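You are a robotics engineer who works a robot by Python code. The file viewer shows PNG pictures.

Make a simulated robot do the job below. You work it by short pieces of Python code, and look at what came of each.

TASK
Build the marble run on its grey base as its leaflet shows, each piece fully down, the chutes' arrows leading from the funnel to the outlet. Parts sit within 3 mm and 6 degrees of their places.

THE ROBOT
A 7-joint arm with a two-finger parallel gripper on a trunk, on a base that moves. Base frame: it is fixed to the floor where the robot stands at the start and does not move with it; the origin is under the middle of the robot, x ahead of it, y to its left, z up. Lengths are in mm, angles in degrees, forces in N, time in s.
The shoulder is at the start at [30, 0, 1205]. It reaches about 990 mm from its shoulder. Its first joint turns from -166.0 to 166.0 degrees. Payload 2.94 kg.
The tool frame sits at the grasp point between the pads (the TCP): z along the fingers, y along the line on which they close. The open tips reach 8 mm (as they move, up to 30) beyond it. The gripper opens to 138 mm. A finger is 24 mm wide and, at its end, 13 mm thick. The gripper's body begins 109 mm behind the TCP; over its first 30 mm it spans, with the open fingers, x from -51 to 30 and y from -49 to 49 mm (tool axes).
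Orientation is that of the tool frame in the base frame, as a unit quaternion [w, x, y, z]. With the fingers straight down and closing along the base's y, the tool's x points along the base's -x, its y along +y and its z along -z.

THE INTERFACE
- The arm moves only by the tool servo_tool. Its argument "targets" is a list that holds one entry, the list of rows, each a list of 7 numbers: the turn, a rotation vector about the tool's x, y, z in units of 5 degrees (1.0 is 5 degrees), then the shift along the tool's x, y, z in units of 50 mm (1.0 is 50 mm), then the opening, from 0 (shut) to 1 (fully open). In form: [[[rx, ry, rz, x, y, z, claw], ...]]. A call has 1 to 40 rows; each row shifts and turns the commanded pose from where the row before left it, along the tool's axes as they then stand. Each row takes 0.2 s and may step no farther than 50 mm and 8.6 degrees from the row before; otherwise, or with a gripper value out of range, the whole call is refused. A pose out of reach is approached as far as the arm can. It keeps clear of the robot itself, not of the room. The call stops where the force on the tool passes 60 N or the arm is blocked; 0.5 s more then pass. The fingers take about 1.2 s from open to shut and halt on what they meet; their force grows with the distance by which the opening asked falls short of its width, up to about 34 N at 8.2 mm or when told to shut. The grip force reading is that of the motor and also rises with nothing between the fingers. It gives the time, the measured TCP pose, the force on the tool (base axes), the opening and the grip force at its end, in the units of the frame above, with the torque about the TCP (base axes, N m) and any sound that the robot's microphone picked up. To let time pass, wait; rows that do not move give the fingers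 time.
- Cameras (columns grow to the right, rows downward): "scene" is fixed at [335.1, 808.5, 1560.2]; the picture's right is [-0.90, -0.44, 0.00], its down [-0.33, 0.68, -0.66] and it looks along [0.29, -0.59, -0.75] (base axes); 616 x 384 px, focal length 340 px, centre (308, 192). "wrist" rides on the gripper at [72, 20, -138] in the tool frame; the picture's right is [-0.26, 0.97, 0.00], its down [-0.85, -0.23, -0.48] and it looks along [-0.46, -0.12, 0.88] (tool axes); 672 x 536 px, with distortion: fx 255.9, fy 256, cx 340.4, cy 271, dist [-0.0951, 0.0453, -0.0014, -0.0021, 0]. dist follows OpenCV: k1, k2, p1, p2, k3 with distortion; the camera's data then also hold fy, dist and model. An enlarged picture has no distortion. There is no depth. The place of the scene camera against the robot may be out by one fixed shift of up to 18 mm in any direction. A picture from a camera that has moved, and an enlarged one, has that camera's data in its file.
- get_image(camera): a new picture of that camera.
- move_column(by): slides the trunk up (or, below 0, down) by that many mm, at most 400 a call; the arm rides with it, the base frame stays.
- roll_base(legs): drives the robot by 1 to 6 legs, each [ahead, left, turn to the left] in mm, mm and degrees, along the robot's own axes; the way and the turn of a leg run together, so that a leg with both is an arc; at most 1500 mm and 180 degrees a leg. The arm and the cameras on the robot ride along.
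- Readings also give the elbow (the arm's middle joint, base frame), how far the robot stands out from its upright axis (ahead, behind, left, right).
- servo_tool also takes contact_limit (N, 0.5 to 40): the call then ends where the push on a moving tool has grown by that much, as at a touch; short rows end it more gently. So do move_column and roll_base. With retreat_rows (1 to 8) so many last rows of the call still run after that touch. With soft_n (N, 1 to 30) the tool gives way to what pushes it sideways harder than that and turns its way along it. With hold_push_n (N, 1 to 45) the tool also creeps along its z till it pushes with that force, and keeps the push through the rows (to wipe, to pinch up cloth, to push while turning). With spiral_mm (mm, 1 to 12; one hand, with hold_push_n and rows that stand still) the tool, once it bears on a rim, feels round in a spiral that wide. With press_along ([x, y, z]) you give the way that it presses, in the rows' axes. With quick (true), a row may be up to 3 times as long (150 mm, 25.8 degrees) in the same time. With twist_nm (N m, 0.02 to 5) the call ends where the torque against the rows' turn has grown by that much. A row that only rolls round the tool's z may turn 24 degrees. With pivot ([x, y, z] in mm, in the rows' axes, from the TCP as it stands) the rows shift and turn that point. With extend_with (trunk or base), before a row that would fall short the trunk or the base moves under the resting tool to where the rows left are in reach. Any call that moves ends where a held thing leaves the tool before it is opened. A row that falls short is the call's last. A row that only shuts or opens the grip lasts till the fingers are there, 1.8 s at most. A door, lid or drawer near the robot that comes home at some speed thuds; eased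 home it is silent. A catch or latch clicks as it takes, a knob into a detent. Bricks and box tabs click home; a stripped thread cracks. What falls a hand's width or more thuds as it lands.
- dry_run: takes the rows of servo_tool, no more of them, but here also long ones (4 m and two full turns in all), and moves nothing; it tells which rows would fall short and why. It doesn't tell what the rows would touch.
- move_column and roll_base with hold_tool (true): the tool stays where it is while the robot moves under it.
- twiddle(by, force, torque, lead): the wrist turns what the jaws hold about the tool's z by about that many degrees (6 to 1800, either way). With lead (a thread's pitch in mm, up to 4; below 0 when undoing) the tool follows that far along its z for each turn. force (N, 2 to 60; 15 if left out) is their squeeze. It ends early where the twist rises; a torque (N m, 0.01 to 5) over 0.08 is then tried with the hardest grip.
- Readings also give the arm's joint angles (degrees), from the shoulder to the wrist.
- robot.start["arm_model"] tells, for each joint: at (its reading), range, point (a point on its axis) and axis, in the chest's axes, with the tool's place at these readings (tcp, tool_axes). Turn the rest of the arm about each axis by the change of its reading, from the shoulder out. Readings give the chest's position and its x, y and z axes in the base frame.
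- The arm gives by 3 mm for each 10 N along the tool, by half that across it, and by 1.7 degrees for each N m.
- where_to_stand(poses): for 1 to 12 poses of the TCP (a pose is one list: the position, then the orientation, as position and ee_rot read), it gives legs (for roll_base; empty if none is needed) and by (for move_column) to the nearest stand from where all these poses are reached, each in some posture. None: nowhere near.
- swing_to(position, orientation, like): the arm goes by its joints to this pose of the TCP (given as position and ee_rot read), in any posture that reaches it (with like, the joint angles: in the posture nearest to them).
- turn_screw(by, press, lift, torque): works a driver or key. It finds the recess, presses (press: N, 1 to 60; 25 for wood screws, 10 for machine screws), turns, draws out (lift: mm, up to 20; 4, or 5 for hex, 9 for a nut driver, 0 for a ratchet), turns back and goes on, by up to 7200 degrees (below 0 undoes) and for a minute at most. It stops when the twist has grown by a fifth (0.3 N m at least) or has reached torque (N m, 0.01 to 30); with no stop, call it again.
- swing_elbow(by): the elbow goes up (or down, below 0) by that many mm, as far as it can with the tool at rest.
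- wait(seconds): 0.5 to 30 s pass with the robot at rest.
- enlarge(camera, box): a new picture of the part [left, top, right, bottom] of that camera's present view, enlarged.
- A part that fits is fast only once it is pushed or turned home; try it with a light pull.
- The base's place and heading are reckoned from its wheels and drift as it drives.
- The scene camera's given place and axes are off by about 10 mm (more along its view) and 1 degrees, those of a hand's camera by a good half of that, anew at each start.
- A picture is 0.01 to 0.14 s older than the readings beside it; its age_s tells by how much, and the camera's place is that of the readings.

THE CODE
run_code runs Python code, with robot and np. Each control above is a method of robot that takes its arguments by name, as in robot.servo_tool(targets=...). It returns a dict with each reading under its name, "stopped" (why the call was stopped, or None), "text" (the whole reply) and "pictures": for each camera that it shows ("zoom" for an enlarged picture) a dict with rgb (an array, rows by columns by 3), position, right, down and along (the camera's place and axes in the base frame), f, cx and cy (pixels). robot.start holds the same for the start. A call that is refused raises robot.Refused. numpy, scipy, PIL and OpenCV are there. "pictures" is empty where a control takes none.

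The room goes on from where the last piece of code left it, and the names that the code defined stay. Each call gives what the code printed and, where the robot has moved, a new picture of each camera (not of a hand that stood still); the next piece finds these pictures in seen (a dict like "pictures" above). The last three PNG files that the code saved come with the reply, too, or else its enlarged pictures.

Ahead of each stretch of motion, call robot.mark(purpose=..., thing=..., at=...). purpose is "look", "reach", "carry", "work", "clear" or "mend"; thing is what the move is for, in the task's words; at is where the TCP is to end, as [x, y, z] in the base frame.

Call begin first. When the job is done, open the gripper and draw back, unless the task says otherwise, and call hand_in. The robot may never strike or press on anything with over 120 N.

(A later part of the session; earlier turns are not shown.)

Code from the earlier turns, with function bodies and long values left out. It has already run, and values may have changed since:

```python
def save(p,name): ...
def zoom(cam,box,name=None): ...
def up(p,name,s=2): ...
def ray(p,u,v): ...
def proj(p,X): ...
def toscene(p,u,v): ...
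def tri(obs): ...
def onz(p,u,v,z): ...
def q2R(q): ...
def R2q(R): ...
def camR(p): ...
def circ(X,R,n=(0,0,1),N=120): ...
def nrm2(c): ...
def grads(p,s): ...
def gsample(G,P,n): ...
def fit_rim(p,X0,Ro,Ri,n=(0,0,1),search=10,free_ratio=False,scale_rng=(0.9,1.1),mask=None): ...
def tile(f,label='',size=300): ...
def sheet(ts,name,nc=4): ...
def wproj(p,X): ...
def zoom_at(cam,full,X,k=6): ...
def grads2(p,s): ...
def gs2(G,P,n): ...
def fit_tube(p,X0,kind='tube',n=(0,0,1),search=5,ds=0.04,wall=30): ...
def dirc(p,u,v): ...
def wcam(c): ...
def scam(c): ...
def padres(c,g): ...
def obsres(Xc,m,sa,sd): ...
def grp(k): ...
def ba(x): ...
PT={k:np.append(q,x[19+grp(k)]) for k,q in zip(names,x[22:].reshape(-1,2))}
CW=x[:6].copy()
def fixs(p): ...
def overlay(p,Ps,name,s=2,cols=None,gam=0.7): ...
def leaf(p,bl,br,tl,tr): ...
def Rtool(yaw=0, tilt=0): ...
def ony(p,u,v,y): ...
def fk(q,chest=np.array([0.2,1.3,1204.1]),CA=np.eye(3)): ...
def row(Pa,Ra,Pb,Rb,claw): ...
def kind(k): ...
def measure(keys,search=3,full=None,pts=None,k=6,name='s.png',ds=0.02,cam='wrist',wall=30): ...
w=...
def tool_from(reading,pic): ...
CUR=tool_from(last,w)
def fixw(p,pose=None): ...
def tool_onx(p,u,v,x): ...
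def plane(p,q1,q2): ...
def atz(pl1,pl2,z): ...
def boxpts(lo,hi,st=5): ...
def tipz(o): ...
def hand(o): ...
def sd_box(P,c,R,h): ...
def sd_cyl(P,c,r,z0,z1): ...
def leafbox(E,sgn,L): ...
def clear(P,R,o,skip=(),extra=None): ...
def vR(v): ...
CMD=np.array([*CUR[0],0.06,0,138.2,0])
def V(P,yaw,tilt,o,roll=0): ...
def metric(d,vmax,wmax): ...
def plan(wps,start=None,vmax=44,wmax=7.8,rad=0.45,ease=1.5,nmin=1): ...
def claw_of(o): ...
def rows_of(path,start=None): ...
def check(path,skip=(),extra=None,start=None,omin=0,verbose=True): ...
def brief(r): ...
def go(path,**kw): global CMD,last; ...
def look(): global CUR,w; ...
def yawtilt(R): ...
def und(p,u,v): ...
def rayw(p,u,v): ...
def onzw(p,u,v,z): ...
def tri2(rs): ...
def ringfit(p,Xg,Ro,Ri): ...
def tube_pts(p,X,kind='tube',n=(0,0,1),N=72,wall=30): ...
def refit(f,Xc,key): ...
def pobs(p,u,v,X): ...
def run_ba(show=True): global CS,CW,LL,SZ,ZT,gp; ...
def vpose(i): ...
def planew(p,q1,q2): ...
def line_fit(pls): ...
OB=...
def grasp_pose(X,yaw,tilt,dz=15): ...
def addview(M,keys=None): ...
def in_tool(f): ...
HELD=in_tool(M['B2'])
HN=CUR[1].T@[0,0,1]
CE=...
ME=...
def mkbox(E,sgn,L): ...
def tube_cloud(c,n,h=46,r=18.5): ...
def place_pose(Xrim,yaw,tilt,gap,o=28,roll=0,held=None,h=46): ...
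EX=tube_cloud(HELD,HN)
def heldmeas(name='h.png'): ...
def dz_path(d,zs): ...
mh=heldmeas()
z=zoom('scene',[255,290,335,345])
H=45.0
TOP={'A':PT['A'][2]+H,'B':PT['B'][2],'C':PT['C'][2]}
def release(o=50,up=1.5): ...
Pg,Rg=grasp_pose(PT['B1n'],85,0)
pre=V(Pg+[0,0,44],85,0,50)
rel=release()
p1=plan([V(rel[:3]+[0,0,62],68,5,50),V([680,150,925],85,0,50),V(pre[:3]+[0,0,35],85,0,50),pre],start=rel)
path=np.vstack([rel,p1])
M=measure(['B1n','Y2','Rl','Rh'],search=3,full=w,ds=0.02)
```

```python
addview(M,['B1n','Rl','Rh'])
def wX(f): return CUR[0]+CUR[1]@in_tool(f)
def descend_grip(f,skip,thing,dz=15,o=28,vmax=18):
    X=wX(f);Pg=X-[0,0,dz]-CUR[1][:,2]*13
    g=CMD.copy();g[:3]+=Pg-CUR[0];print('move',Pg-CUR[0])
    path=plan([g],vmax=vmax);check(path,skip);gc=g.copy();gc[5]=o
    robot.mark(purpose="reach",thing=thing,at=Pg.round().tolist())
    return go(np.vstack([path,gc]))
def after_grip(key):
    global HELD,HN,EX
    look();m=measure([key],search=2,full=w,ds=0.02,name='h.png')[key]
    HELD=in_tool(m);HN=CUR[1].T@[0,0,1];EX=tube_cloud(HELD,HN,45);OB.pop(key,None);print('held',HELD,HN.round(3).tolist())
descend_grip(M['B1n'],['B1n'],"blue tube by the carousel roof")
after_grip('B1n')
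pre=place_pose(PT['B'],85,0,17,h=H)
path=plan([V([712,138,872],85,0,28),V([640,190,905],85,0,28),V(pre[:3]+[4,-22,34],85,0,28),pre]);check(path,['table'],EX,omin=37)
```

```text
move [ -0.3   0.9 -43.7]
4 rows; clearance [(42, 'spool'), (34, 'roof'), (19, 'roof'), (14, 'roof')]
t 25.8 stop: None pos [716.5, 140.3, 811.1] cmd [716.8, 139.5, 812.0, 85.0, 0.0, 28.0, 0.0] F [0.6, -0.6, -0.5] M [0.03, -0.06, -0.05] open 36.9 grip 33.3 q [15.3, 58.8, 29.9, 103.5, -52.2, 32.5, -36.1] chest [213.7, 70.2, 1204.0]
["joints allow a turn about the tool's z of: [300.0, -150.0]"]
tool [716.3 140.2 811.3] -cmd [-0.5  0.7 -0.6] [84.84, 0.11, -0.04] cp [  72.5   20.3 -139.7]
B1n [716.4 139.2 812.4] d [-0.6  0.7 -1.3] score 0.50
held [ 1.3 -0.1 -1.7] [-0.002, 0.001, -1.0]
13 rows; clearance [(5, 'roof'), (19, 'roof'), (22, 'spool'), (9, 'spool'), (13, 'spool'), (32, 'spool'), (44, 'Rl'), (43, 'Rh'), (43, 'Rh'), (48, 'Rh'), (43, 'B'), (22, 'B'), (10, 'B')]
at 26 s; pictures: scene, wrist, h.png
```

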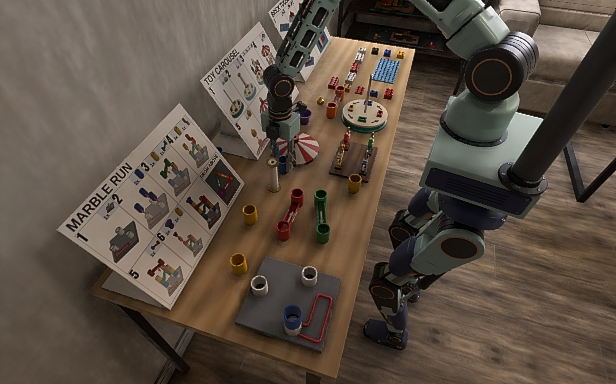

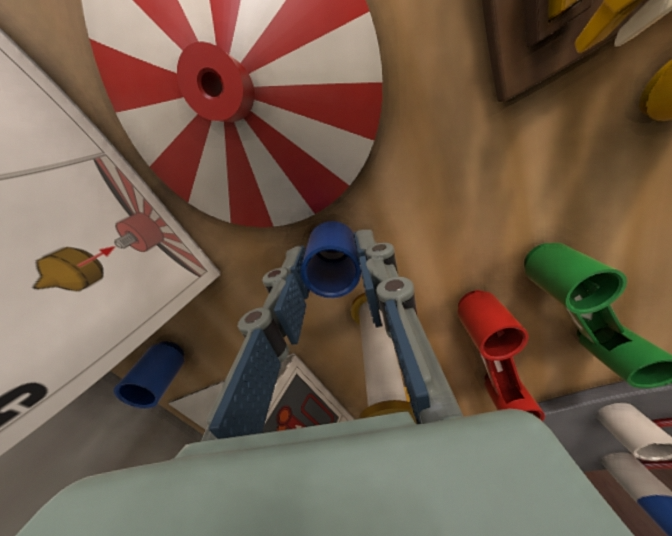

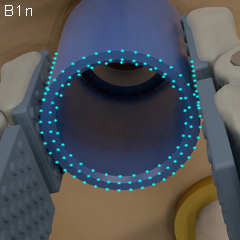

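```python
pre=place_pose(PT['B'],52,0,17,h=H)
path=plan([V([708,139,880],85,0,28),V([622,178,908],78,0,28),V(pre[:3]+[3,-20,34],53,0,28),pre]);check(path,['table'],EX,omin=37)
robot.mark(purpose="carry",thing="blue tube onto the far post",at=(pre[:3]-[0,0,17]).round().tolist())
go(path);look()
mh=heldmeas();print('held',in_tool(mh))
PT['A1']=PT['A']+[0,0,H]
M=measure(['B','C','A1','Y1'],search=3,full=w,ds=0.01,name=None)
sheet([tile(mh,'held')]+[tile(f,k) for k,f in M.items()],'s.png',3)
for k,f in M.items(): print(k,wX(f)-PT[k])
print(wX(mh)-PT['B'])
```

```text
14 rows; clearance [(5, 'roof'), (18, 'roof'), (32, 'spool'), (27, 'spool'), (27, 'spool'), (37, 'spool'), (44, 'Rl'), (44, 'Rh'), (44, 'Rh'), (44, 'Rh'), (52, 'Rh'), (42, 'B'), (21, 'B'), (10, 'B')]
t 29.1 stop: None pos [574.9, 529.2, 873.4] cmd [574.2, 529.1, 874.4, 52.0, 0.0, 28.0, 0.0] F [-0.6, -0.1, 0.3] M [0.0, -0.02, 0.02] open 36.9 grip 33.6 q [-34.3, 58.4, 30.1, 85.8, -36.6, 45.5, 26.4] chest [213.7, 70.3, 1204.0]
["joints allow a turn about the tool's z of: [210.0, -210.0]"]
tool [574.4 528.9 873.3] -cmd [ 0.2 -0.2 -1.1] [52.2, 0.39, -0.14] cp [  73.6   20.4 -139. ]
held [573.9 527.9 874.4] d [ 0.3  0.2 -0.6] score 0.51
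held [ 1.4 -0.1 -1.8]
B [572.5 527.5 812.5] d [-1.  -0.5 -1.6] score 0.37
C [477.3 454.3 812.6] d [-1.  -0.9 -1.6] score 0.48
A1 [461.5 573.  857.5] d [-1.3 -1.  -1.6] score 0.43
Y1 [651.  497.7 811.9] d [-0.5 -0.3 -1.7] score 0.46
B [-1.3 -0.7 -0.6]
C [-0.9 -0.7 -0.6]
A1 [-1.1 -1.4 -0.9]
Y1 [-1.2 -0.4 -0.7]
[ 0.2 -0.3 60.9]
at 29 s; pictures: scene, wrist, s.png
```

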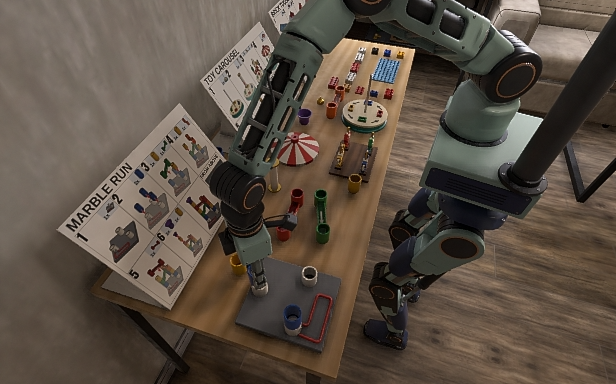

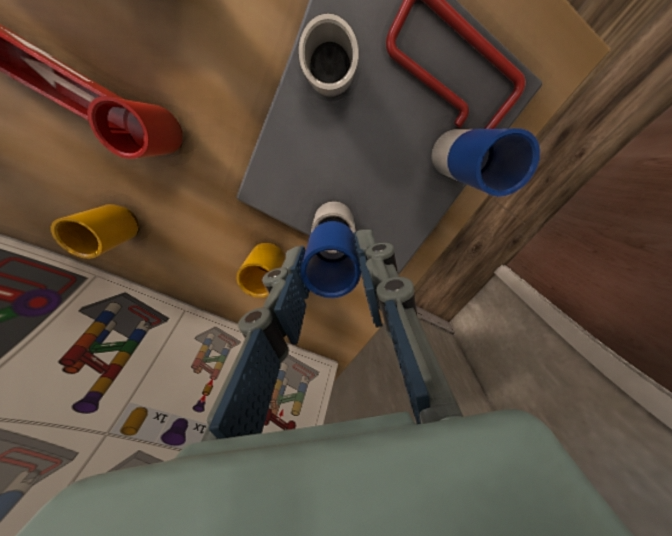

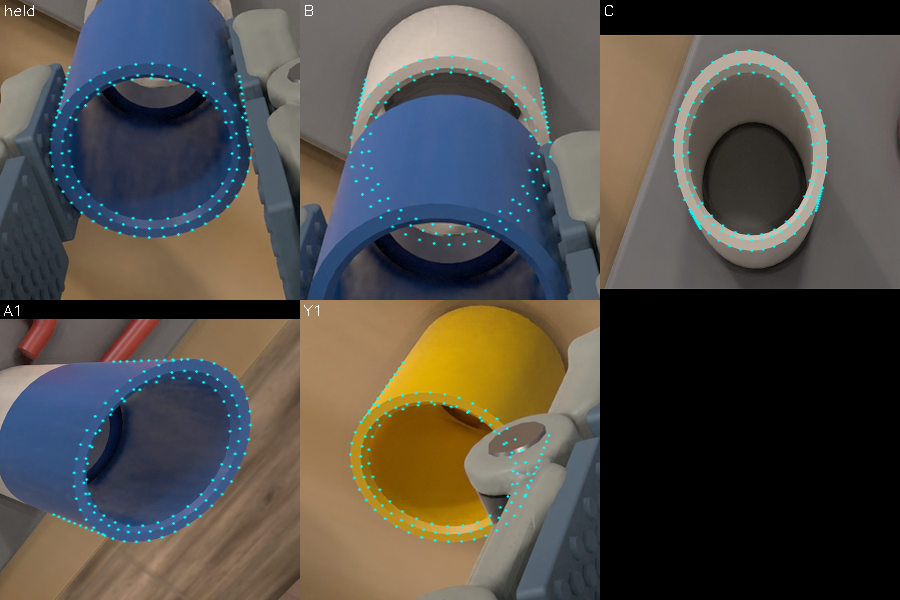

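```python
def seat(mh,target,thing,h=H,over=3.0,lim=12):
    top=wX(mh);n=CUR[1]@HN;sp=top-n*(h+4);d=np.array(target)-sp;gap=top[2]-h-target[2]
    print('corr',d[:2],'gap',round(gap,1),'axis',n.round(4).tolist())
    zs=[(gap-8)*0.4,gap-8]+list(np.linspace(gap-8,gap+over,6)[1:])
    path=dz_path(d,zs)
    robot.mark(purpose="work",thing=thing,at=(CMD[:3]+[d[0],d[1],-gap]).round().tolist())
    return go(path,contact_limit=lim)
def verify(refs,held=True):
    look();m=heldmeas();Mv=measure(refs,search=3,full=w,ds=0.01,name=None)
    off=np.mean([wX(f)-PT[k] for k,f in Mv.items()],0);X=wX(m)-off;print('held in tool',in_tool(m),'was',HELD,'off',off,'=> top at',X)
    sheet([tile(m,'held')]+[tile(f,k) for k,f in Mv.items()],'s.png',len(Mv)+1);return X
addview(M,['C','Y1'])
off=np.mean([wX(M[k])-PT[k] for k in ('B','C','A1')],0)
r=seat(mh,PT['B']+off,"press blue tube into the far post")
X=verify(['C','A1']);print(X-PT['B'])
```

```text
corr [-1.3 -0.9] gap 16.6 axis [-0.0014, -0.0049, 1.0]
t 30.7 stop: None pos [572.9, 527.9, 855.9] cmd [572.9, 528.2, 854.8, 52.0, 0.0, 28.0, 0.0] F [-0.9, -1.1, 3.7] M [-0.13, 0.03, 0.0] open 36.9 grip 33.5 q [-35.0, 60.1, 29.1, 85.4, -37.2, 44.1, 26.9] chest [213.4, 69.9, 1204.1]
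["joints allow a turn about the tool's z of: [210.0, -210.0]"]
tool [573.1 527.8 856.1] -cmd [ 0.2 -0.4  1.3] [52.11, 0.27, -0.09] cp [  72.3   19.5 -139.7]
held [572.7 526.9 857.1] d [ 0.4  0.2 -0.7] score 0.50
C [477.2 454.3 812.3] d [-1.1 -0.9 -1.8] score 0.48
A1 [461.6 573.  857.4] d [-1.2 -1.  -1.8] score 0.42
held in tool [ 1.3 -0.1 -1.7] was [ 1.3 -0.1 -1.7] off [-0.9 -1.1 -1. ] => top at [573.4 527.8 858.8]
[-0.1 -0.2 44.7]
at 31 s; pictures: scene, wrist, s.png
```

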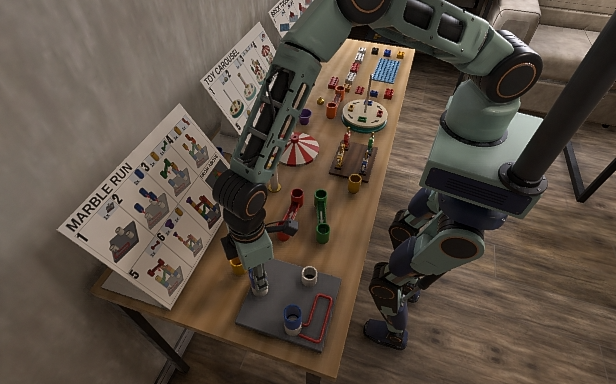

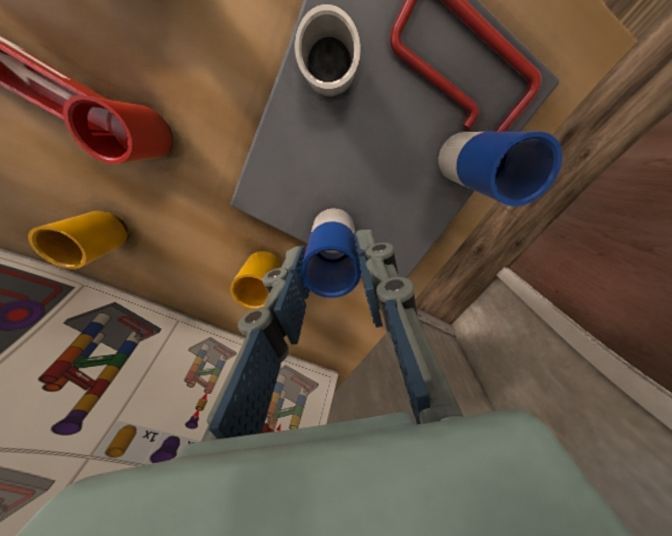

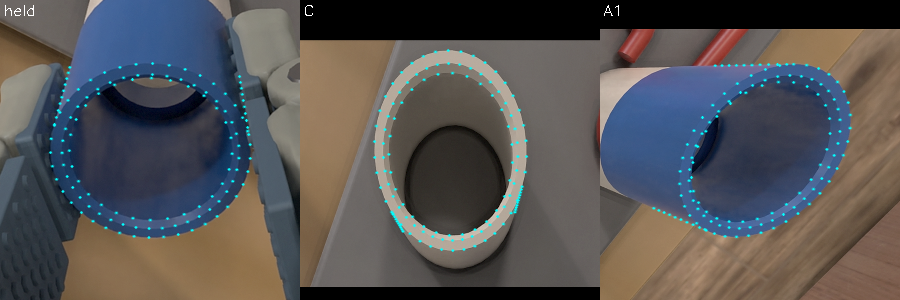

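```python
TOP['B']+=H;PT['B1t']=PT['B']+[0,0,H]
res=[]
for tilt in (28,32,35,38,41):
    for yaw in (-4,-2,-1,0,1,2,4):
        for zt in (13,17):
            R=Rtool(yaw,tilt);P=PT['B3']-[0,0,15]-R[:,2]*zt
            Q=hand(45)@R.T+P;dd={k:round(OB[k](Q).min(),1) for k in ('leafM','leafC','spool','wall')}
            res.append((min(dd.values()),tilt,yaw,zt,dd))
res.sort(key=lambda x:-x[0])
for x in res[:10]:print(x[:4],{k:float(v) for k,v in x[4].items()})
```

```text
(np.float64(9.4), 32, 0, 17) {'leafM': 9.4, 'leafC': 10.0, 'spool': 18.8, 'wall': 66.1}
(np.float64(9.4), 32, 1, 17) {'leafM': 10.2, 'leafC': 9.4, 'spool': 19.1, 'wall': 66.7}
(np.float64(9.3), 32, 1, 13) {'leafM': 9.8, 'leafC': 9.3, 'spool': 17.5, 'wall': 64.6}
(np.float64(8.8), 32, 0, 13) {'leafM': 8.8, 'leafC': 10.1, 'spool': 17.2, 'wall': 64.0}
(np.float64(8.7), 32, 2, 17) {'leafM': 11.1, 'leafC': 8.7, 'spool': 19.5, 'wall': 67.3}
(np.float64(8.7), 35, 2, 13) {'leafM': 10.7, 'leafC': 8.9, 'spool': 8.7, 'wall': 64.8}
(np.float64(8.7), 35, 2, 17) {'leafM': 11.6, 'leafC': 8.7, 'spool': 9.1, 'wall': 67.1}
(np.float64(8.5), 32, -1, 17) {'leafM': 8.5, 'leafC': 10.6, 'spool': 18.8, 'wall': 65.6}
(np.float64(8.4), 32, 2, 13) {'leafM': 10.6, 'leafC': 8.4, 'spool': 18.0, 'wall': 65.2}
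(np.float64(8.4), 35, 1, 17) {'leafM': 10.6, 'leafC': 9.4, 'spool': 8.4, 'wall': 66.5}
at 31 s; pictures: none, as the robot has not moved
```

```python
Rg=Rtool(1,32);Pg=PT['B3']-[0,0,15]-Rg[:,2]*15;print(Pg)
for back in (0,25,48,80,120,160):
    print(back,[(dy,round(clear(Pg-Rg[:,2]*back+[0,dy,0],Rg,45,['B3'])[0],1)) for dy in (-9,-6,-3,0,3,6)])
pre=V(Pg-Rg[:,2]*50+[0,-2,0],1,32,45)
rel=release()
p1=plan([V(rel[:3]+[0,0,62],52,0,50),V([740,270,975],14,24,47),V(Pg-Rg[:,2]*165+[-10,-6,0],1,32,45),pre],start=rel,vmax=40)
path=np.vstack([rel,p1]);check(path,omin=37);print(path);print(robot.dry_run(targets=[rows_of(path)])['text'])
```

```text
[917.5 194.8 811.4]
0 [(-9, np.float64(0.4)), (-6, np.float64(3.4)), (-3, np.float64(6.4)), (0, np.float64(9.4)), (3, np.float64(7.1)), (6, np.float64(4.1))]
25 [(-9, np.float64(-2.3)), (-6, np.float64(0.1)), (-3, np.float64(3.1)), (0, np.float64(6.1)), (3, np.float64(7.1)), (6, np.float64(4.1))]
48 [(-9, np.float64(-2.2)), (-6, np.float64(0.3)), (-3, np.float64(3.3)), (0, np.float64(6.3)), (3, np.float64(6.9)), (6, np.float64(3.9))]
80 [(-9, np.float64(1.3)), (-6, np.float64(4.2)), (-3, np.float64(7.2)), (0, np.float64(10.2)), (3, np.float64(10.9)), (6, np.float64(7.9))]
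120 [(-9, np.float64(8.3)), (-6, np.float64(11.1)), (-3, np.float64(14.0)), (0, np.float64(16.9)), (3, np.float64(17.1)), (6, np.float64(14.1))]
160 [(-9, np.float64(39.3)), (-6, np.float64(38.0)), (-3, np.float64(35.8)), (0, np.float64(33.7)), (3, np.float64(31.8)), (6, np.float64(30.0))]
18 rows; clearance [(-1, 'B'), (6, 'B'), (1, 'B'), (19, 'B'), (36, 'B'), (54, 'B'), (85, 'B'), (103, 'Y2'), (89, 'spool'), (75, 'spool'), (71, 'spool'), (72, 'spool'), (73, 'leafM'), (45, 'leafM'), (23, 'leafC'), (12, 'leafC'), (7, 'leafC'), (4, 'leafC')]
[[572.9 528.2 854.8  52.    0.   50.    0. ]
 [573.  528.  867.4  52.    0.   50.    0. ]
 [578.3 519.9 900.3  50.8   0.8  49.9   0. ]
 [594.3 495.1 922.9  47.1   3.1  49.6   0. ]
 [614.3 464.2 931.2  42.6   6.   49.3   0. ]
 [634.5 433.  938.3  38.    8.9  48.9   0. ]
 [654.7 401.8 945.3  33.4  11.8  48.5   0. ]
 [674.9 370.6 952.3  28.8  14.7  48.2   0. ]
 [695.1 339.4 959.4  24.2  17.6  47.8   0. ]
 [715.3 308.2 966.3  19.6  20.4  47.4   0. ]
 [737.2 277.6 969.8  15.1  23.3  47.    0. ]
 [761.3 248.6 967.9  10.6  26.1  46.5   0. ]
 [786.9 221.6 961.    6.4  28.7  45.8   0. ]
 [814.1 199.8 946.9   2.9  30.8  45.3   0. ]
 [840.5 189.9 922.1   1.2  31.9  45.    0. ]
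 [863.2 190.3 892.    1.   32.   45.    0. ]
 [883.6 191.8 864.    1.   32.   45.    0. ]
 [891.  192.3 853.8   1.   32.   45.    0. ]]
every row is in reach
at 31 s; pictures: scene, wrist
```

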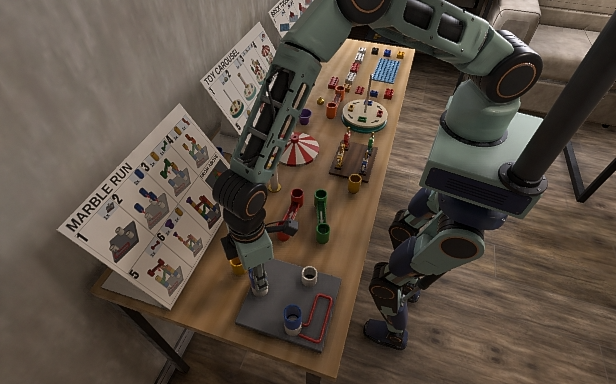

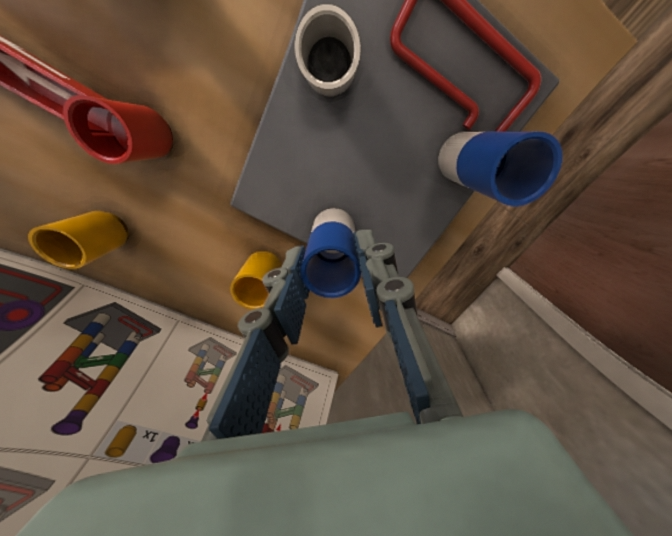

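```python
pre=V(Pg-Rg[:,2]*105+[0,1.5,0],1,32,45)
p1=plan([V(rel[:3]+[0,0,85],52,0,50),V([740,265,985],14,24,47),V(Pg-Rg[:,2]*175+[-8,2,0],1,32,45),pre],start=rel,vmax=42)
path=np.vstack([rel,p1]);check(path,omin=37)
robot.mark(purpose="clear",thing="blue tube on the far post",at=(rel[:3]+[0,0,60]).round().tolist())
go(path[:1])
robot.mark(purpose="reach",thing="last blue tube, between the leaflets",at=Pg.round().tolist())
go(path[1:]);look()
M=measure(['B3'],search=3,full=w,ds=0.02);print(wX(M['B3'])-PT['B3'])
zg=zoom('wrist',[170,110,520,440]);zgf=fixw(zg)
overlay(zgf,[np.vstack([np.linspace(*ME,120)[:75],np.linspace(*CE,120)[:75]]),circ(PT['B3'],18.5,N=30)],'o1.png')
```

```text
16 rows; clearance [(-1, 'B'), (6, 'B'), (4, 'B'), (26, 'B'), (51, 'B'), (68, 'B'), (96, 'B'), (118, 'spool'), (94, 'spool'), (82, 'spool'), (80, 'spool'), (82, 'spool'), (63, 'leafM'), (30, 'leafM'), (18, 'leafM'), (14, 'leafM')]
t 31.7 stop: None pos [572.9, 527.9, 855.9] cmd [572.9, 528.2, 854.8, 52.0, 0.0, 50.0, 0.0] F [-0.5, -0.5, 0.4] M [0.0, 0.0, -0.01] open 49.6 grip 0.1 q [-35.0, 60.0, 29.1, 85.5, -37.1, 44.0, 26.9] chest [213.7, 70.2, 1204.0]
['mean force: [-0.07, -0.43, -0.15]', "joints allow a turn about the tool's z of: [210.0, -210.0]"]
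t 35.2 stop: None pos [861.2, 194.8, 902.0] cmd [861.9, 195.3, 900.4, 1.0, 32.0, 45.0, 0.0] F [-0.4, 1.7, 0.2] M [-0.03, 0.01, 0.0] open 45.4 grip 0.0 q [-26.0, 49.1, -15.0, 103.3, -38.2, -3.1, 56.8] chest [213.2, 71.1, 1205.4]
["joints allow a turn about the tool's z of: [290.0, -320.0]"]
tool [861.7 194.  902.2] -cmd [-0.1 -1.3  1.8] [0.97, 32.29, -0.08] cp [  71.2   18.2 -139. ]
B3 [926.9 193.7 813.7] d [ 1.5 -1.3  0. ] score 0.54
[ 0.5 -1.2  0.8]
at 35 s; pictures: scene, wrist, s.png, o1.png
```

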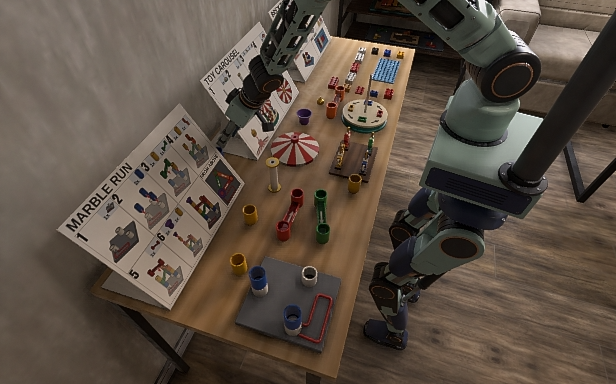

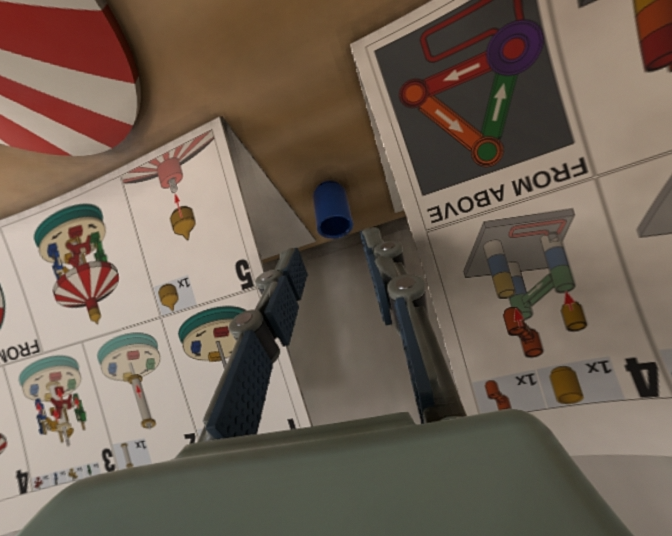

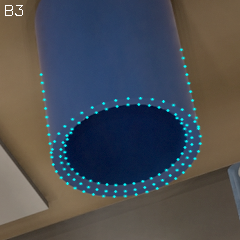

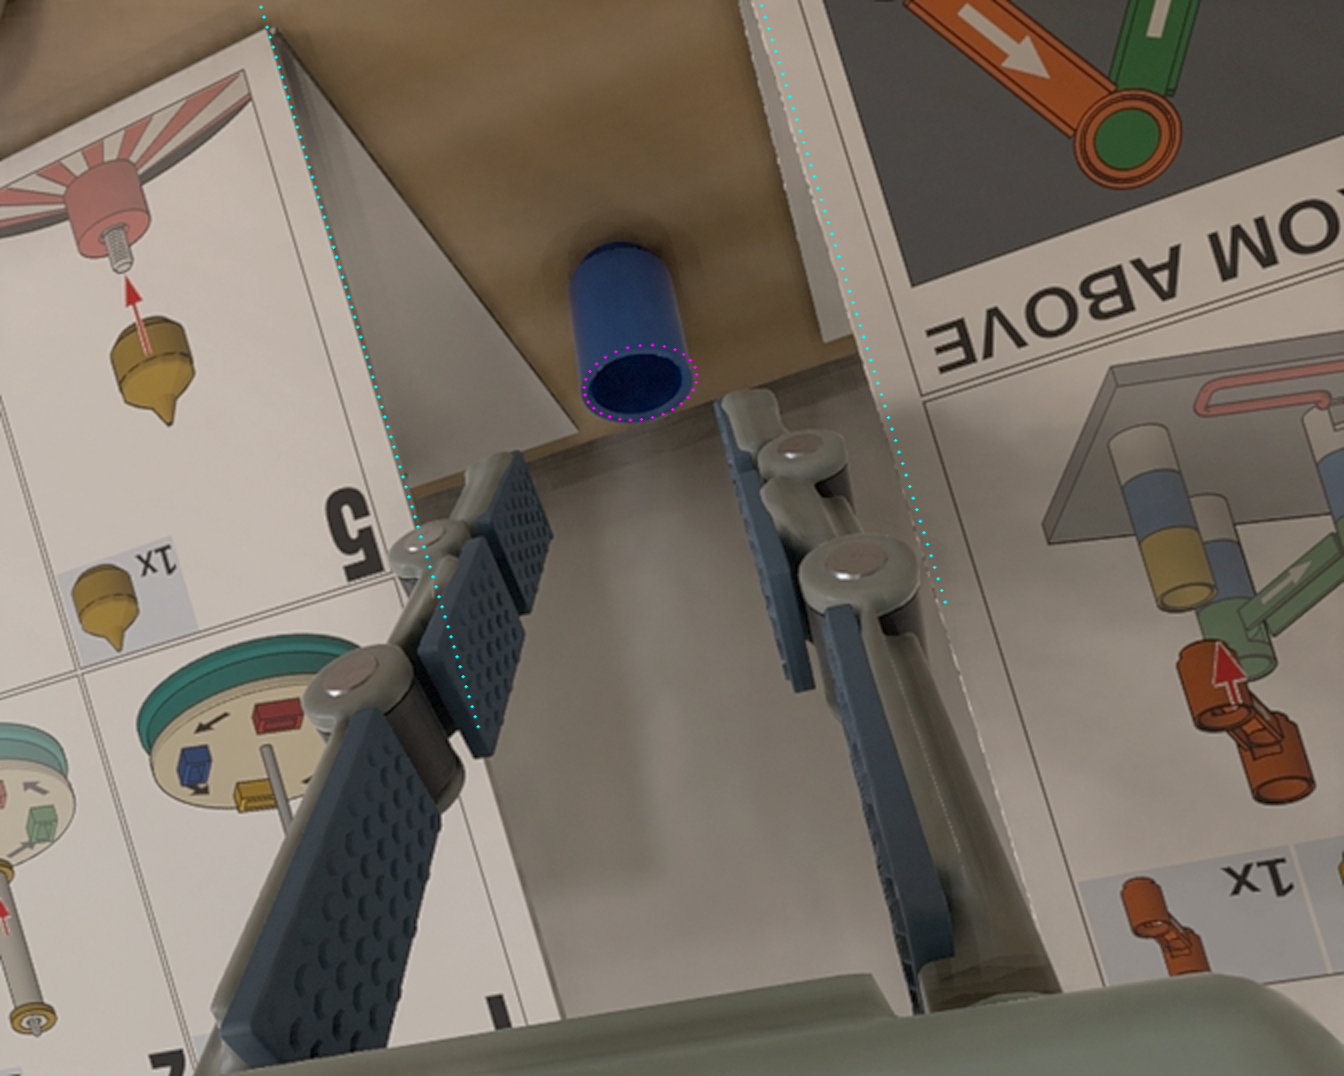

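```python
off=wX(M['B3'])-PT['B3'];true=CUR[0]-off;corr=CMD[:3]-true;print(corr)
g=V(Pg+corr*[1,1,0.5],1,32,45)
path=plan([V(Pg-Rg[:,2]*35+[0,1.8,0]+corr,1,32,45),g],vmax=17);check(path,['B3']);print(robot.dry_run(targets=[rows_of(path)])['text'])
gc=g.copy();gc[5]=28
robot.mark(purpose="reach",thing="last blue tube, between the leaflets",at=Pg.round().tolist())
go(np.vstack([path,gc]))
after_grip('B3')
```

```text
[ 0.6  0.2 -1. ]
8 rows; clearance [(14, 'leafM'), (12, 'leafC'), (10, 'leafM'), (8, 'leafC'), (8, 'leafC'), (7, 'leafC'), (8, 'leafC'), (10, 'leafC')]
every row is in reach
t 38.1 stop: None pos [917.5, 195.1, 810.4] cmd [918.1, 195.0, 810.9, 1.0, 32.0, 28.0, 0.0] F [0.1, -0.9, 1.3] M [0.0, 0.03, 0.0] open 36.8 grip 33.2 q [-20.7, 65.6, -11.3, 85.4, -37.3, -1.7, 55.5] chest [213.3, 71.1, 1205.4]
["joints allow a turn about the tool's z of: [290.0, -320.0]"]
tool [917.8 195.  810.4] -cmd [-0.3  0.  -0.5] [1.01, 32.02, -0.06] cp [  71.7   19.5 -138.9]
B3 [927.7 194.9 812.9] d [ 2.2 -0.1 -0.8] score 0.54
held [-9.2 -0.2  2.5] [-0.53, 0.001, -0.848]
at 38 s; pictures: scene, wrist, h.png
```

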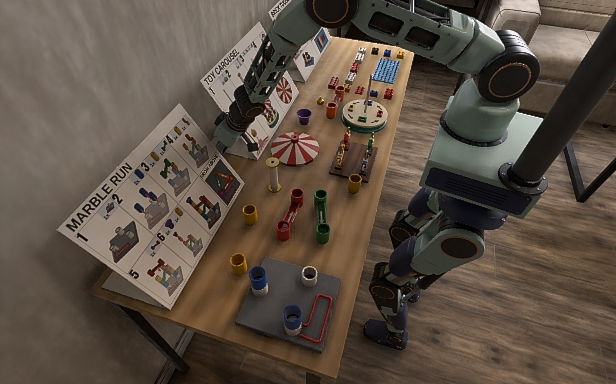

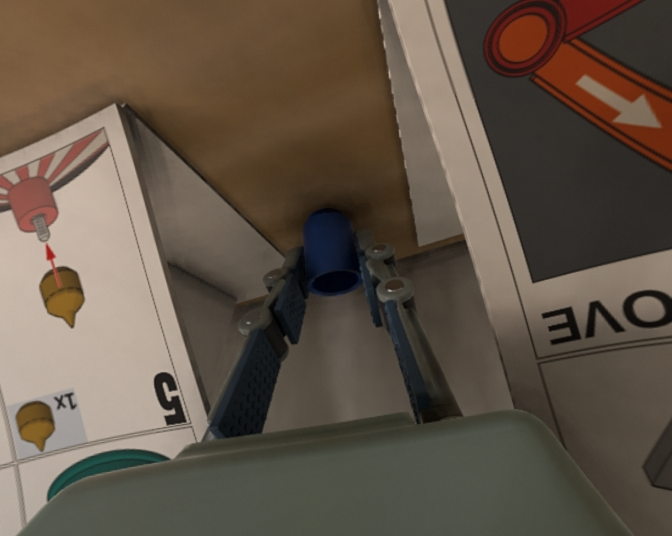

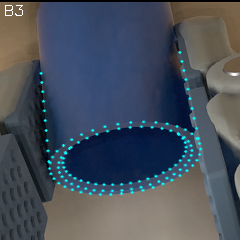

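```python
HELD_raw=HELD.copy();cp,cR=wcam(CW)
dcam=HELD-cp;t=(PT['B3'][2]-(CUR[0]+CUR[1]@cp)[2])/(CUR[1]@dcam)[2];print(t,cp+dcam*t)
g0=CMD.copy()
pre=place_pose(PT['C'],40,32,17,h=H)
path=plan([V(g0[:3]+[-3,0.6,14],1,32,28),V(g0[:3]-Rg[:,2]*175+[0,1.5,0],1,32,28),V([700,275,965],10,32,28),V(pre[:3]+[12,-10,40],39,32,28),pre],vmax=38);check(path,['table'],EX,omin=37);print(path)
d=robot.dry_run(targets=[rows_of(path)]);print(d['text'])
```

```text
0.9943942858402213 [-8.8 -0.   1.7]
18 rows; clearance [(10, 'leafM'), (11, 'leafC'), (12, 'leafC'), (17, 'leafC'), (22, 'leafM'), (41, 'leafM'), (53, 'spool'), (46, 'spool'), (45, 'spool'), (54, 'spool'), (72, 'spool'), (81, 'Rh'), (74, 'Rh'), (69, 'Rh'), (67, 'C'), (47, 'C'), (22, 'C'), (10, 'C')]
[[914.6 195.4 823.    1.   32.   28.    0. ]
 [896.6 195.4 852.6   1.   32.   28.    0. ]
 [875.5 195.2 884.2   1.   32.   28.    0. ]
 [854.  195.6 915.3   1.1  32.   28.    0. ]
 [827.4 201.5 941.4   1.7  32.   28.    0. ]
 [796.  215.2 957.2   3.3  32.   28.    0. ]
 [763.7 234.2 962.1   5.4  32.   28.    0. ]
 [732.  254.9 962.8   7.9  32.   28.    0. ]
 [700.6 276.2 961.2  10.8  32.   28.    0. ]
 [670.  298.1 957.1  14.2  32.   28.    0. ]
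 [640.1 320.5 950.7  18.   32.   28.    0. ]
 [610.4 343.  943.7  22.   32.   28.    0. ]
 [580.7 365.5 936.6  26.   32.   28.    0. ]
 [551.  388.  929.5  29.9  32.   28.    0. ]
 [521.4 410.5 922.5  33.9  32.   28.    0. ]
 [493.  432.2 910.6  37.6  32.   28.    0. ]
 [475.1 446.3 885.   39.7  32.   28.    0. ]
 [471.2 449.5 873.4  40.   32.   28.    0. ]]
every row is in reach
at 38 s; pictures: scene, wrist
```

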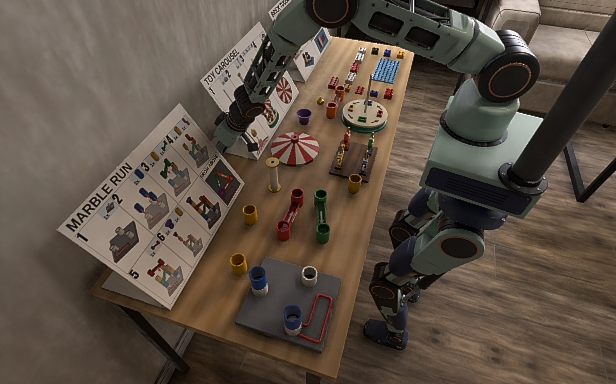

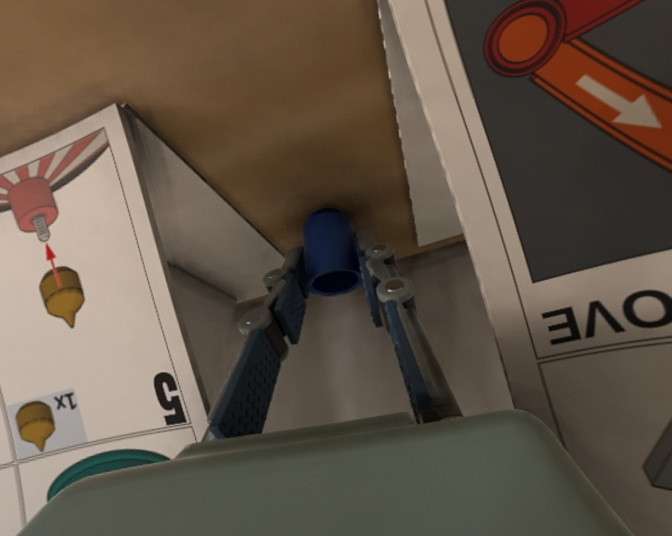

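```python
def warp(path,k,m,start=None):
    Pp=np.vstack([CMD if start is None else start,path]);t=np.concatenate([k*np.linspace(0,1,m+1)[1:]**1.15,np.arange(k+1,len(Pp))])
    return np.stack([np.interp(t,np.arange(len(Pp)),Pp[:,j]) for j in range(7)],1)
HELD=np.array([-8.9,-0.1,1.9])
path=warp(path,4,6);check(path,['table'],EX,omin=37)
robot.mark(purpose="carry",thing="blue tube onto the third post",at=(pre[:3]-[0,0,17]).round().tolist())
go(path);look()
mh=heldmeas();print('held',in_tool(mh))
M=measure(['C','A1','B1t'],search=3,full=w,ds=0.01,name=None)
Ms=measure(['held','C','A1','B1t'],search=3,pts={'held':wX(mh),'C':PT['C'],'A1':PT['A1'],'B1t':PT['B1t']},cam='scene',name=None,ds=0.001)
sheet([tile(mh,'held')]+[tile(f,k) for k,f in M.items()]+[tile(f,'s'+k) for k,f in Ms.items()],'s.png',4)
for k,f in M.items(): print(k,wX(f)-PT[k])
print(wX(mh)-PT['C'])
```

```text
20 rows; clearance [(10, 'leafM'), (11, 'leafM'), (11, 'leafC'), (11, 'leafC'), (15, 'leafC'), (18, 'leafM'), (22, 'leafM'), (41, 'leafM'), (53, 'spool'), (46, 'spool'), (45, 'spool'), (54, 'spool'), (72, 'spool'), (81, 'Rh'), (74, 'Rh'), (69, 'Rh'), (67, 'C'), (47, 'C'), (22, 'C'), (10, 'C')]
t 42.6 stop: None pos [471.3, 450.6, 873.2] cmd [471.2, 449.5, 873.4, 40.0, 32.0, 28.0, 0.0] F [-0.3, -0.3, -0.6] M [-0.02, 0.0, -0.03] open 36.8 grip 33.3 q [-100.2, 48.7, -33.9, 136.7, -9.8, -25.8, 51.8] chest [213.3, 70.8, 1206.0]
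["joints allow a turn about the tool's z of: [270.0, -20.0]"]
tool [472.  450.3 873.1] -cmd [ 0.8  0.9 -0.3] [39.83, 31.91, -0.25] cp [  71.8   18.4 -138.6]
held [479.9 456.5 875.3] d [ 1.3  0.8 -0.8] score 0.52
held [-9.3 -0.2  2.7]
C [478.7 455.5 813.5] d [ 0.4  0.3 -0.7] score 0.32
A1 [463.6 575.  857.9] d [ 0.8  1.  -1.3] score 0.47
B1t [575.7 529.3 857.5] d [ 2.3  1.3 -1.7] score 0.51
held [479.9 452.6 871.2] d [ 0.7 -3.5 -4.5] score 0.47
C [477.8 456.2 817.5] d [-0.5  1.   3.3] score 0.37
A1 [463.3 572.3 856. ] d [ 0.5 -1.6 -3.1] score 0.50
B1t [574.9 526.  855.2] d [ 1.4 -2.  -3.9] score 0.54
C [-0.2 -0.1 -0. ]
A1 [ 0.2  0.  -0.8]
B1t [ 1.2  0.6 -1.2]
[ 0.9  1.  61.5]
at 43 s; pictures: scene, wrist, s.png
```

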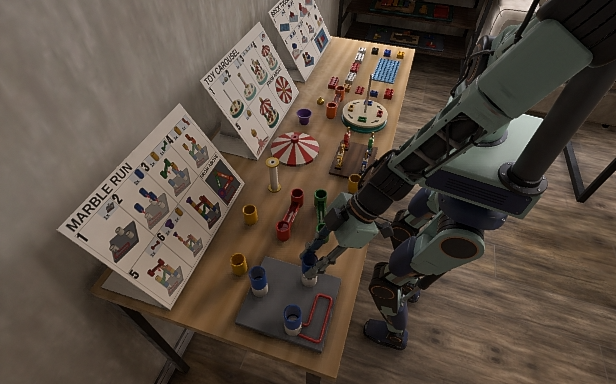

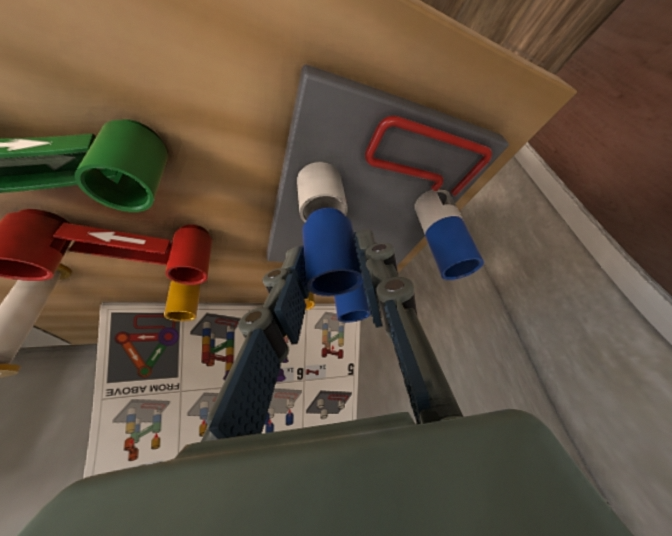

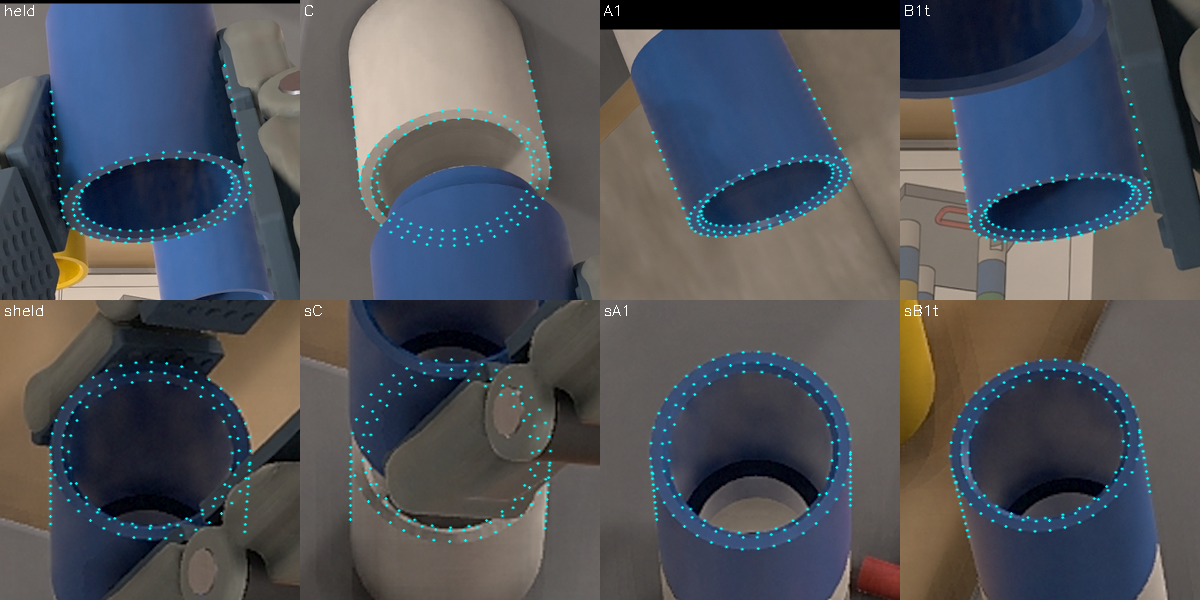

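```python
def rayf(f): 
    o=np.array(f['p']['position']);d=f['X']-o;return o,d/np.linalg.norm(d)
for k,fa,fb in (('held',mh,Ms['held']),('A1',M['A1'],Ms['A1']),('B1t',M['B1t'],Ms['B1t'])): print(k,tri2([rayf(fa),rayf(fb)]),PT.get(k))
Xh=tri2([rayf(mh),rayf(Ms['held'])])[0]
tgt=PT['C']+[-0.1,0,-0.3]+(wX(mh)-Xh)*[1,1,0]*0.7
r=seat(mh,tgt,"press blue tube into the third post",over=3)
look();mh=heldmeas();Ms=measure(['held'],search=3,pts={'held':wX(mh)},cam='scene',name=None,ds=0.001)
print(tri2([rayf(mh),rayf(Ms['held'])])[0]-PT['C'],in_tool(mh))
z=zoom('wrist',[270,160,382,305]);up(z,'z.png')
```

```text
held (array([478.6, 455.6, 876.3]), [np.float64(0.2), np.float64(0.2)]) None
A1 (array([462.7, 573.3, 858.7]), [np.float64(0.1), np.float64(0.1)]) [462.8 574.  859.2]
B1t (array([573.5, 527.6, 858.6]), [np.float64(0.2), np.float64(0.2)]) [573.5 528.  859.2]
corr [-0.4 -0.6] gap 16.8 axis [0.0034, -0.0009, 1.0]
t 44.3 stop: None pos [470.2, 449.0, 855.1] cmd [470.8, 448.9, 853.6, 40.0, 32.0, 28.0, 0.0] F [0.3, 1.5, 5.7] M [-0.06, -0.04, 0.03] open 36.8 grip 33.6 q [-100.9, 52.8, -33.8, 135.8, -9.5, -28.3, 54.1] chest [213.3, 70.6, 1206.3]
["joints allow a turn about the tool's z of: [260.0, -20.0]"]
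tool [470.9 449.5 855.3] -cmd [0.1 0.6 1.7] [39.74, 32.1, -0.35] cp [  70.6   19.5 -138.6]
held [478.5 455.5 857.7] d [ 1.   0.7 -0.7] score 0.50
held [480.1 450.  850.1] d [ 2.2 -5.2 -8. ] score 0.47
[-0.4 -0.5 44.3] [-9.1 -0.1  2.4]
at 44 s; pictures: scene, wrist, z.png
```

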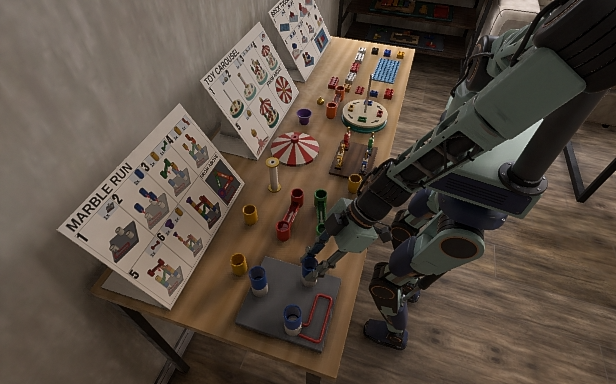

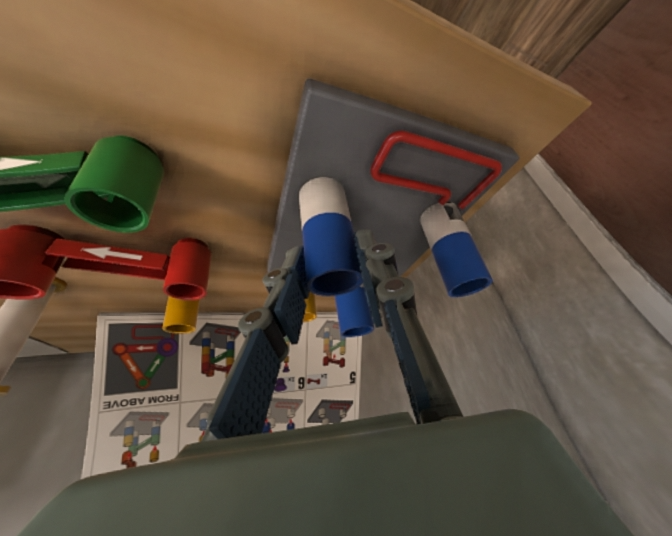

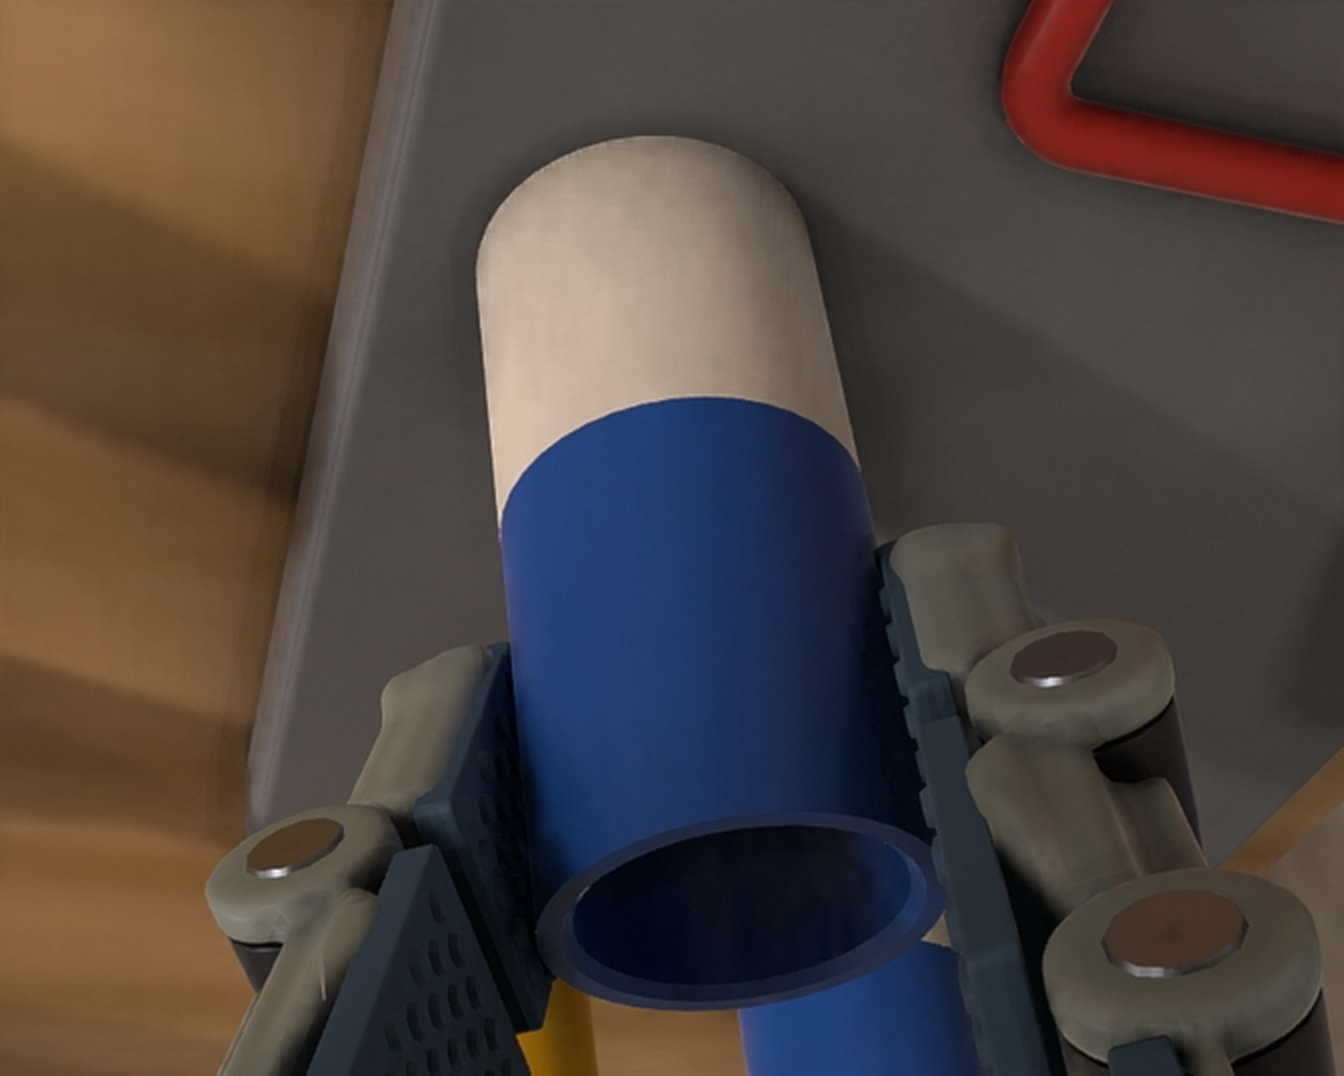

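```python
TOP['C']+=H;PT['C1']=PT['C']+[0,0,H]
zr=zoom('wrist',[0,190,225,330]);zrf=fixw(zr)
def chute_frame(hi,lo):
    e=(lo-hi);e[2]=0;e/=np.linalg.norm(e);return (hi+lo)/2,np.stack([e,np.cross([0,0,1],e),[0,0,1]],1)
c,Rc_=chute_frame(PT['Rh'],PT['Rl'])
overlay(zrf,[np.vstack([circ(PT[k],18.5,N=30) for k in ('Rh','Rl')]+[circ(PT[k]-[0,0,45],18.5,N=30) for k in ('Rh','Rl')])],'o1.png')
print(Rc_.T@(zrf['position']-c))
sr=zoom('scene',[262,180,352,250]);up(sr,'sr.png')
```

```text
[-114.  -243.6  119.6]
at 44 s; pictures: o1.png, sr.png
```

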